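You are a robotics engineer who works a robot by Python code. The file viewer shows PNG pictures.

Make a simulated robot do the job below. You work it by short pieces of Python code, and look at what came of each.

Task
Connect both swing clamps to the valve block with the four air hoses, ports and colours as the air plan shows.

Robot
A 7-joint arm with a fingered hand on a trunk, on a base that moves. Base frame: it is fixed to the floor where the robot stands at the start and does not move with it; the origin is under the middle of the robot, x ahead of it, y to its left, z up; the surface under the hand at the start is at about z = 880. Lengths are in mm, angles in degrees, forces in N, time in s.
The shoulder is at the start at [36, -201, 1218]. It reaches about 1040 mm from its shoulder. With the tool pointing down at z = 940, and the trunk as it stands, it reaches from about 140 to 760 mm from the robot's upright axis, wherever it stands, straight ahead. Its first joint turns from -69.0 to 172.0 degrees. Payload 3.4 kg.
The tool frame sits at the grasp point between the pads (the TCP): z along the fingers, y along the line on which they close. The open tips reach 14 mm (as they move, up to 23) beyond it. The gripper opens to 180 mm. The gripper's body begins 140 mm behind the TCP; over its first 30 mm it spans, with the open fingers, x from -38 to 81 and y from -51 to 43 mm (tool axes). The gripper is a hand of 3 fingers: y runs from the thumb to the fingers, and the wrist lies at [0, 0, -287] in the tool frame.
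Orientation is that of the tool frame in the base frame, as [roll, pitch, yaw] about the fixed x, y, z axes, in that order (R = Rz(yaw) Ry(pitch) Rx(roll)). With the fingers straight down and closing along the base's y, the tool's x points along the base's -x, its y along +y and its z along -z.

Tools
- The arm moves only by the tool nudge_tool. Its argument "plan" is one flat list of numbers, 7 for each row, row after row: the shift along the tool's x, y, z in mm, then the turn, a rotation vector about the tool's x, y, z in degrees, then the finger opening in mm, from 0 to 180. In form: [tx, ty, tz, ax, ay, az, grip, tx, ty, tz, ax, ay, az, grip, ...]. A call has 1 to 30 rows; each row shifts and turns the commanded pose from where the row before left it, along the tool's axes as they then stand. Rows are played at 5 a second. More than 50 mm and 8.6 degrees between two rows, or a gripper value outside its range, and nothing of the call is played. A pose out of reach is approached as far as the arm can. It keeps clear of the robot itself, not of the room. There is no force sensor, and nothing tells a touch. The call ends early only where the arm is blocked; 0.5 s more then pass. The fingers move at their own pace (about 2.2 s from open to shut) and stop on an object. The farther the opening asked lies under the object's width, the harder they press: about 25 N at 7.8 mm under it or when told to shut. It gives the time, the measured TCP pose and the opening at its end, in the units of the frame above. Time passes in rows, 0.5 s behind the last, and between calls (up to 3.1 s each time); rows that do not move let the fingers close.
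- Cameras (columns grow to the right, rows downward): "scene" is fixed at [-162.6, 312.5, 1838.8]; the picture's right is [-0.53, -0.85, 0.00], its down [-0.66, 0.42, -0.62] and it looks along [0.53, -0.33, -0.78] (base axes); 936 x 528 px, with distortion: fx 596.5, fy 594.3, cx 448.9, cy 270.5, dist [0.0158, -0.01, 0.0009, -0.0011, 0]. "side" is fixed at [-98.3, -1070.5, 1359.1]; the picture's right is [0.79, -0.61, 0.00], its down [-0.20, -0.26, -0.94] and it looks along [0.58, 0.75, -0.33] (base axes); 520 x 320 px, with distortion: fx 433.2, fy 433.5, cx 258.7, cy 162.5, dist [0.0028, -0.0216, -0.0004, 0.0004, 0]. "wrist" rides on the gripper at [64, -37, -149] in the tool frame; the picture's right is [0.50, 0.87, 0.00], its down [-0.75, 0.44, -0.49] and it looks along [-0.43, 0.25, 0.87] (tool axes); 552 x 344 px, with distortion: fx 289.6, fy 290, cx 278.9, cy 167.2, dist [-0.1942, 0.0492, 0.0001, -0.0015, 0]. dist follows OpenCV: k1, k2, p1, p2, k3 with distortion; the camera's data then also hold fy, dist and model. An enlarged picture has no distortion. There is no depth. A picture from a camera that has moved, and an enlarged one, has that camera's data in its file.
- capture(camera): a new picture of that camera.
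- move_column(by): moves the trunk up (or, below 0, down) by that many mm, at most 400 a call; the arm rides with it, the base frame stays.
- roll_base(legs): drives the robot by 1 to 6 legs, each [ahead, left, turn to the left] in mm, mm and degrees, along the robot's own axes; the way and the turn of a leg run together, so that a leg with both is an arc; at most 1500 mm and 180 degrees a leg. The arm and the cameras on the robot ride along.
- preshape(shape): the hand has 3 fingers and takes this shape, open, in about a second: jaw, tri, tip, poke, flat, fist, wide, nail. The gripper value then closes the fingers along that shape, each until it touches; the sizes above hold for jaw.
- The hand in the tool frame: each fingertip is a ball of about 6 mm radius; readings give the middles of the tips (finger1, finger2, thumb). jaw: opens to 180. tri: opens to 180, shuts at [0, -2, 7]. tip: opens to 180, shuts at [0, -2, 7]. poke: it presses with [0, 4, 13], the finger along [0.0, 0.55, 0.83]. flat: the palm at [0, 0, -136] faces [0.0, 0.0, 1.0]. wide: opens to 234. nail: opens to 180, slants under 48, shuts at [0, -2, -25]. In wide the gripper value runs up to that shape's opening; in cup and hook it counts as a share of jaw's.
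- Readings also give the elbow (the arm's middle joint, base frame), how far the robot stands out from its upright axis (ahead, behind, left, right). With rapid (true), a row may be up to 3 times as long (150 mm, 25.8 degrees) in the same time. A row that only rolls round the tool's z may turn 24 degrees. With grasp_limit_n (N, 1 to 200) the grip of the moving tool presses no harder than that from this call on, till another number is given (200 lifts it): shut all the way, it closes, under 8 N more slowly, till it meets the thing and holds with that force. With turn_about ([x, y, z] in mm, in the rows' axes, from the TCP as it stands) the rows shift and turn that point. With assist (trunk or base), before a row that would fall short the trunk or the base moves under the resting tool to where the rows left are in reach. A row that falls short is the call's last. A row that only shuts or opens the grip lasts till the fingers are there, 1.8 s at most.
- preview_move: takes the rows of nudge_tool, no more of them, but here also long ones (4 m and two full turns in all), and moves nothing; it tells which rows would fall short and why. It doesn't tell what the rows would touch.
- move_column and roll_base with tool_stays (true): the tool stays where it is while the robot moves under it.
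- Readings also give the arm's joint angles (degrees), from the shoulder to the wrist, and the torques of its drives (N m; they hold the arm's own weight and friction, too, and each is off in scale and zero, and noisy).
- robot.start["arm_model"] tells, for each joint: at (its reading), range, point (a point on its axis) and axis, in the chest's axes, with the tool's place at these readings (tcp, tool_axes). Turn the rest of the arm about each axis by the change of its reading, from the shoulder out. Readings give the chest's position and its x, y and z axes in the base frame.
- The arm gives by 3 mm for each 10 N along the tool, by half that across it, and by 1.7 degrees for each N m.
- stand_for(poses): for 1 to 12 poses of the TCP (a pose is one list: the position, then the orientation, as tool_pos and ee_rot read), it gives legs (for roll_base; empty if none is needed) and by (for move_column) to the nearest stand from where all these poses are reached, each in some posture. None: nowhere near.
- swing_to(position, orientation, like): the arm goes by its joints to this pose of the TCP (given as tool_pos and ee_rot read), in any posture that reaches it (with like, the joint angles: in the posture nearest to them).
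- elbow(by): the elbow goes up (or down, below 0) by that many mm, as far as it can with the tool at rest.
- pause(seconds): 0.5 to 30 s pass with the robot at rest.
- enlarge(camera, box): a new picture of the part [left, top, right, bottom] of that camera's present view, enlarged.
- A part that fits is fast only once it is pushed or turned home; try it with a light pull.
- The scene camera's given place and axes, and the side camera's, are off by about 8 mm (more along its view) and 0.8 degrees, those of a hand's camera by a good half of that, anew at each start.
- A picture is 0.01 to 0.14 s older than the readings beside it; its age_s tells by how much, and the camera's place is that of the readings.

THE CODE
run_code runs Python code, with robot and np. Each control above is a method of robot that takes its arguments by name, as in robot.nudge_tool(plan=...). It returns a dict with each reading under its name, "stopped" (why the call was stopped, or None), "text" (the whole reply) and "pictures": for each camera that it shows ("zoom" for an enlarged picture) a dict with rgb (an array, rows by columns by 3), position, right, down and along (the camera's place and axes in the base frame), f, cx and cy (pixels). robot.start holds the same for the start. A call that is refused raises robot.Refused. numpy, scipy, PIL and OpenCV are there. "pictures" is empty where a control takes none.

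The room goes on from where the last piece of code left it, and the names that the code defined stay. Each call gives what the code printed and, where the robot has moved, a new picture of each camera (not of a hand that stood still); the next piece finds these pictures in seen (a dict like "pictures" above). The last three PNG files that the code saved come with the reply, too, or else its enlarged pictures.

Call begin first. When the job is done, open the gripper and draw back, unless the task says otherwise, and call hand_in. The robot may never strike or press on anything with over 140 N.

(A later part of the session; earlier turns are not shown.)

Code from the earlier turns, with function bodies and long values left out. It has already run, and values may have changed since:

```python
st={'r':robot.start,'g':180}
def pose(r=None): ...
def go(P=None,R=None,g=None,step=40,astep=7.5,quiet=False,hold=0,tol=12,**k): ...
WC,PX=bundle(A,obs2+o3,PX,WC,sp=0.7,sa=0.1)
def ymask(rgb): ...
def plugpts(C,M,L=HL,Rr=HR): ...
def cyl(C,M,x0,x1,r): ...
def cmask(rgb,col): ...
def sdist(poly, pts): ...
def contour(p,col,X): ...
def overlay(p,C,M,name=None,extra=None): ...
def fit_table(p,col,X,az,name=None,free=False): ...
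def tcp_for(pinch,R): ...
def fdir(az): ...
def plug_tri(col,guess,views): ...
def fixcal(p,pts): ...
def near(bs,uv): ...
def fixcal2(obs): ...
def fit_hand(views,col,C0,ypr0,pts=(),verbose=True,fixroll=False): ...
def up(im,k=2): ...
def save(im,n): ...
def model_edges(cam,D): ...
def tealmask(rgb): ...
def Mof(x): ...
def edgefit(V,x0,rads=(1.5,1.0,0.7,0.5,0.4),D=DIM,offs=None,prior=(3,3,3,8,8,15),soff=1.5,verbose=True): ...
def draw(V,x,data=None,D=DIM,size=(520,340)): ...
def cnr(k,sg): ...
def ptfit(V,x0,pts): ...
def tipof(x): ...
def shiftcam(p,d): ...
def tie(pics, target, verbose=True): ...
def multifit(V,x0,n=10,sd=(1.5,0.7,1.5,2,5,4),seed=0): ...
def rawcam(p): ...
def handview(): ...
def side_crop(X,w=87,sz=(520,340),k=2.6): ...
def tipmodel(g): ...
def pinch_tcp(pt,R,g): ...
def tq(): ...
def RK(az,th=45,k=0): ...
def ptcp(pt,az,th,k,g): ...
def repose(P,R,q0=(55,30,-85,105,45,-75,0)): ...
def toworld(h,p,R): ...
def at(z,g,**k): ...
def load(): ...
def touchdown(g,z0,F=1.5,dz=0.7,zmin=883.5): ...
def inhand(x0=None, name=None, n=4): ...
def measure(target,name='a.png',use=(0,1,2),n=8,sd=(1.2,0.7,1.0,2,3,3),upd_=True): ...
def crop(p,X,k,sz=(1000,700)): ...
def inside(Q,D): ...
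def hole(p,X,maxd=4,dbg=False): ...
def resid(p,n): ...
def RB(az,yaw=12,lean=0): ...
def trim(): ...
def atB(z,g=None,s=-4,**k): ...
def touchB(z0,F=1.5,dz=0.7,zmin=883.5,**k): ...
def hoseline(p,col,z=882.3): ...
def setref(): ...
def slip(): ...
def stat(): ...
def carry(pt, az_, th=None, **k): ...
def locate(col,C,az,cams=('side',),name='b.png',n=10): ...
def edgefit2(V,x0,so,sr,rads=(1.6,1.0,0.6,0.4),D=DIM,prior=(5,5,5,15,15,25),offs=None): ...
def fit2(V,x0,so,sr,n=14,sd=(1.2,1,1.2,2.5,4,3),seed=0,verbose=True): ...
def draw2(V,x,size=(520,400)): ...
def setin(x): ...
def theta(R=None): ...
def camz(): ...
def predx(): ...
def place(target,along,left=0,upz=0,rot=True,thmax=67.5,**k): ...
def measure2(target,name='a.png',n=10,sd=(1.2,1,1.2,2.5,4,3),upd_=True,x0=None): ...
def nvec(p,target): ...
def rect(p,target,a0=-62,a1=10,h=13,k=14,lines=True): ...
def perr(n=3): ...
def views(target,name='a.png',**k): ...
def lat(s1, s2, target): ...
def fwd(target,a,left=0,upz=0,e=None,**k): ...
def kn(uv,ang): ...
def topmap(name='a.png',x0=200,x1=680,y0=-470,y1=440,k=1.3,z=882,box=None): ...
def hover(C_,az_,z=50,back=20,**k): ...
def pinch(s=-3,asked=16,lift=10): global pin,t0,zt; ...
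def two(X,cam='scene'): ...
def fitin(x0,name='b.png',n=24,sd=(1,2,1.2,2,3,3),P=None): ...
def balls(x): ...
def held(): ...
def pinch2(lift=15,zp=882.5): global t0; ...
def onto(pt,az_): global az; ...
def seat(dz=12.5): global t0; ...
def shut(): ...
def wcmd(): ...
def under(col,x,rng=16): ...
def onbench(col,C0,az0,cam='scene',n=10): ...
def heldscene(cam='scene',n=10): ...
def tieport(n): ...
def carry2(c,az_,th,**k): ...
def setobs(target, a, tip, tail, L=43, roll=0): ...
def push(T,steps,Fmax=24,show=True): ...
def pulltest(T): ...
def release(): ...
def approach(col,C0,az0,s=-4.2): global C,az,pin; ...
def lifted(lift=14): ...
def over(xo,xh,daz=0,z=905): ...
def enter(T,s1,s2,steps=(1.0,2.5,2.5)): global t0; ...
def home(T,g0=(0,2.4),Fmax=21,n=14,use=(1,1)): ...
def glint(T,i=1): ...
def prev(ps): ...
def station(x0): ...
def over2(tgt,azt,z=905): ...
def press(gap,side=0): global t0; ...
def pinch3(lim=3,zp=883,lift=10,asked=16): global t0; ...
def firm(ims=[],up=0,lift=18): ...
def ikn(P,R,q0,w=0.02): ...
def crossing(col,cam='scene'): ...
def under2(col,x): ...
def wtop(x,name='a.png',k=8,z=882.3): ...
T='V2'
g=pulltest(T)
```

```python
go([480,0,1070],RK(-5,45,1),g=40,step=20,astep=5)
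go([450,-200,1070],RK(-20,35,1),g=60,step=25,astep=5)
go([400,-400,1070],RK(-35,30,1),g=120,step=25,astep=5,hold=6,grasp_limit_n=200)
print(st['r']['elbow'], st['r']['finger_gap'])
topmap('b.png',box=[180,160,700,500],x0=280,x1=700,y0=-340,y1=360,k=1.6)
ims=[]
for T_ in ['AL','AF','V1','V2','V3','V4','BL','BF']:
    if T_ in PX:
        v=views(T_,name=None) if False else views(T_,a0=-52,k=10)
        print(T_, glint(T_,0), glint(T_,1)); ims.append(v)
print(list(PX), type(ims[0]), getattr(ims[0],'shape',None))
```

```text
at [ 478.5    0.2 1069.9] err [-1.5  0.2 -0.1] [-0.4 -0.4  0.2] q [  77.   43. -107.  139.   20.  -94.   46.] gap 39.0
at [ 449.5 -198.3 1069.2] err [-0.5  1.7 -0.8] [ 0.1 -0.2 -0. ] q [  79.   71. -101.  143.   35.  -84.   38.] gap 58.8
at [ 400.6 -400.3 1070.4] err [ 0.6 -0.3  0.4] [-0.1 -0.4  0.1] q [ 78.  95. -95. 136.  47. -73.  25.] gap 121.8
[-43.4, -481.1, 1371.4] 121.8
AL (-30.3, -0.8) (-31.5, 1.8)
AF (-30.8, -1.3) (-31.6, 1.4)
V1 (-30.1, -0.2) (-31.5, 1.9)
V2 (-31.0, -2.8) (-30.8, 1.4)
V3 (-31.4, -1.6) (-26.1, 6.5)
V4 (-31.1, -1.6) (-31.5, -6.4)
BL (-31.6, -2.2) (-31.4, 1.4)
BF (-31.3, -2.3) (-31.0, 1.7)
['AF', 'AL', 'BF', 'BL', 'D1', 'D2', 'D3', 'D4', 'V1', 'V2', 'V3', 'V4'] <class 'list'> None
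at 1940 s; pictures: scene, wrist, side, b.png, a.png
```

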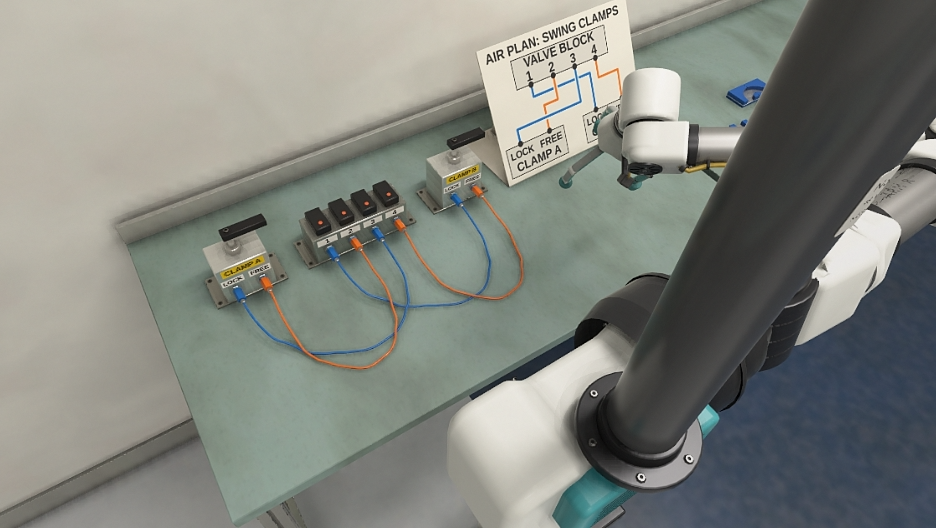

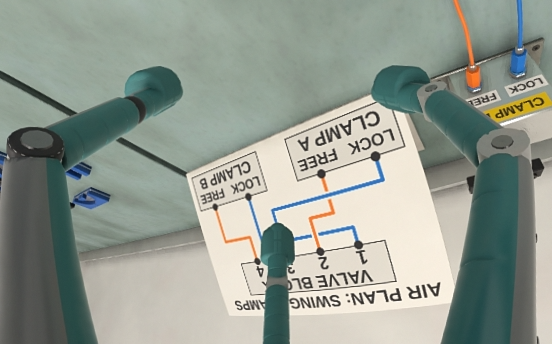

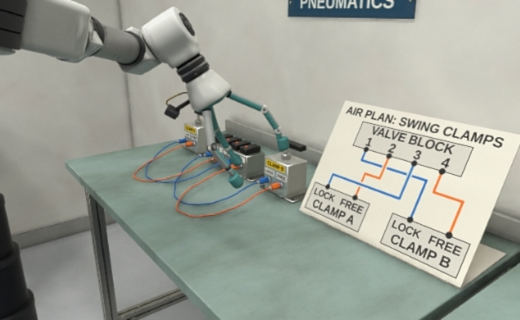

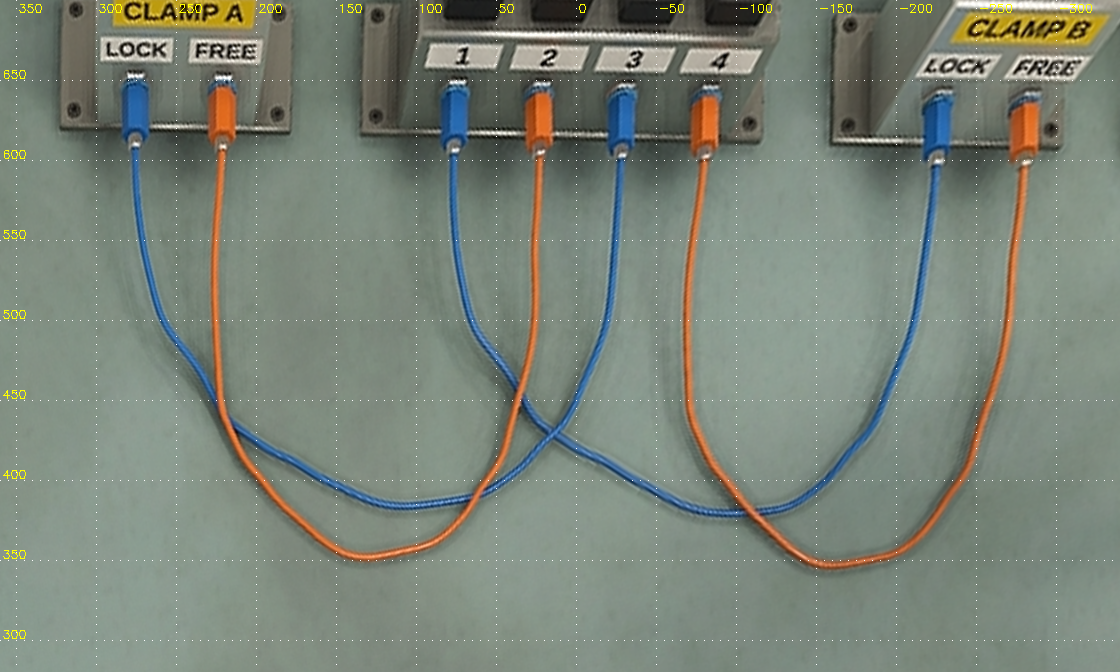

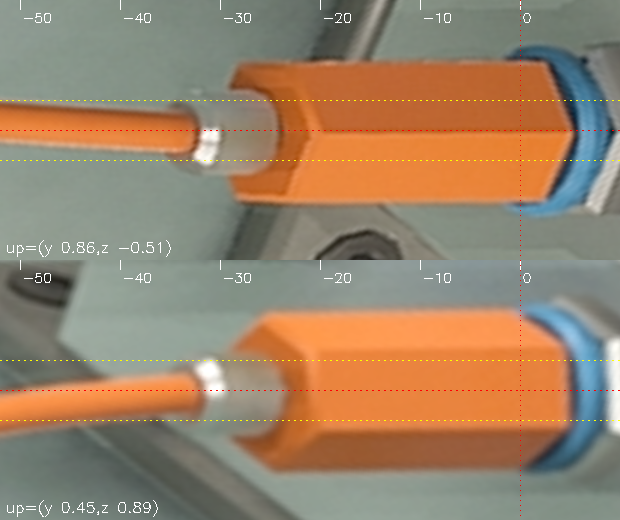

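```python
go([380,-430,1170],RK(-35,30,1),g=120,step=20,astep=5,hold=2)
for T_ in ['V3','V4']:
    views(T_,a0=-52,k=10); print(T_, glint(T_,0), glint(T_,1))
from PIL import Image
Image.fromarray(robot.enlarge(camera='side',box=[170,100,320,215])['pictures']['zoom']['rgb']).save('c.png')
Image.fromarray(robot.enlarge(camera='side',box=[295,90,520,280])['pictures']['zoom']['rgb']).save('d.png')
Image.fromarray(robot.enlarge(camera='scene',box=[180,115,640,380])['pictures']['zoom']['rgb']).save('e.png')
```

```text
at [ 379.4 -429.4 1170. ] err [-0.6  0.6  0. ] [-0.1 -0.4  0.1] q [ 90. 100. -86. 138.  63. -83.  13.] gap 121.8
V3 (-31.4, -1.6) (-31.6, 1.2)
V4 (-31.2, -1.7) (-31.4, 1.5)
at 1943 s; pictures: scene, wrist, side, c.png, d.png, e.png
```

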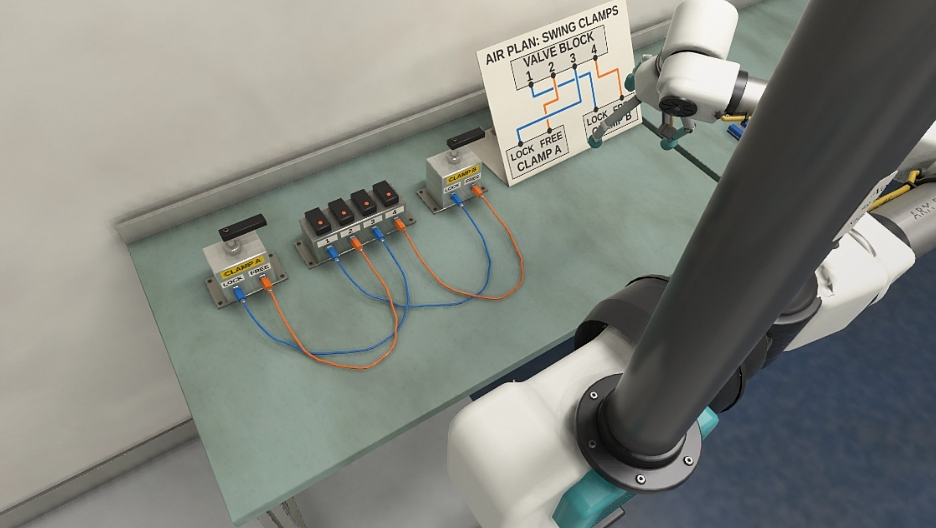

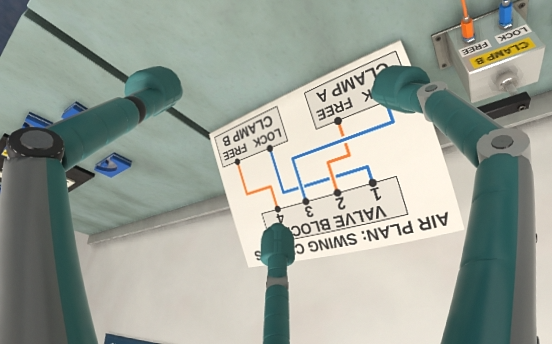

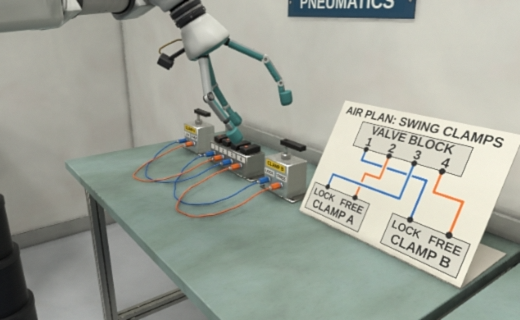

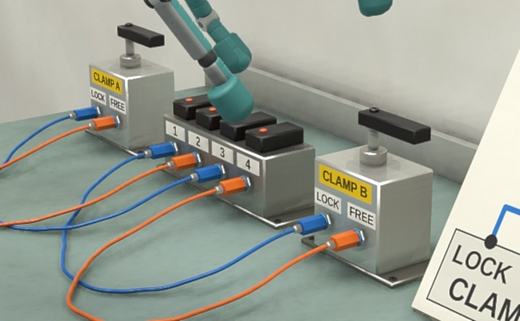

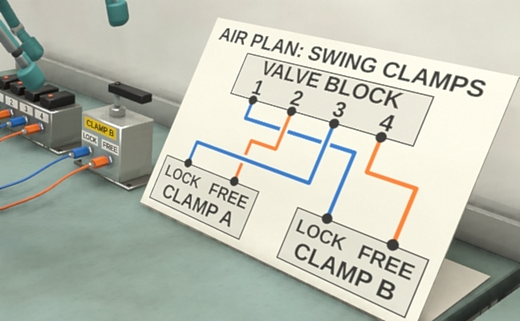

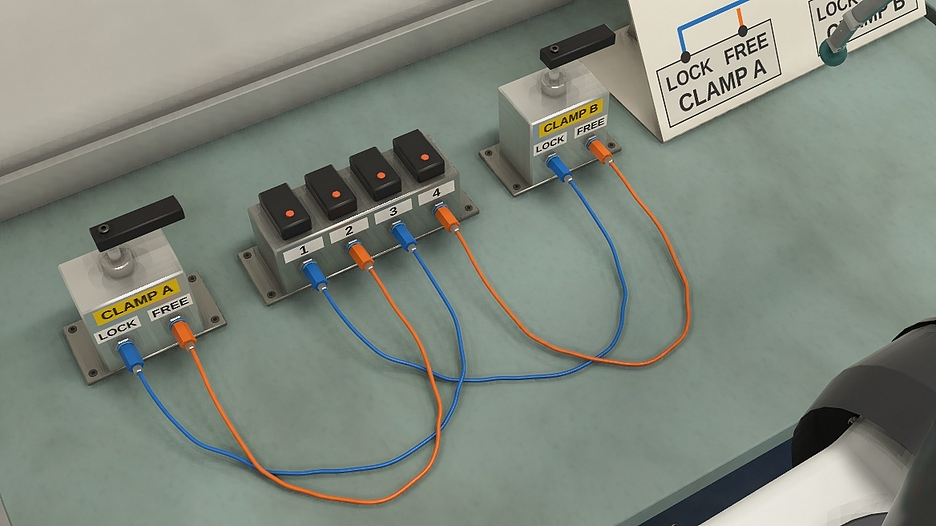

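Request:
hand_in()

```text
Handed in.
```

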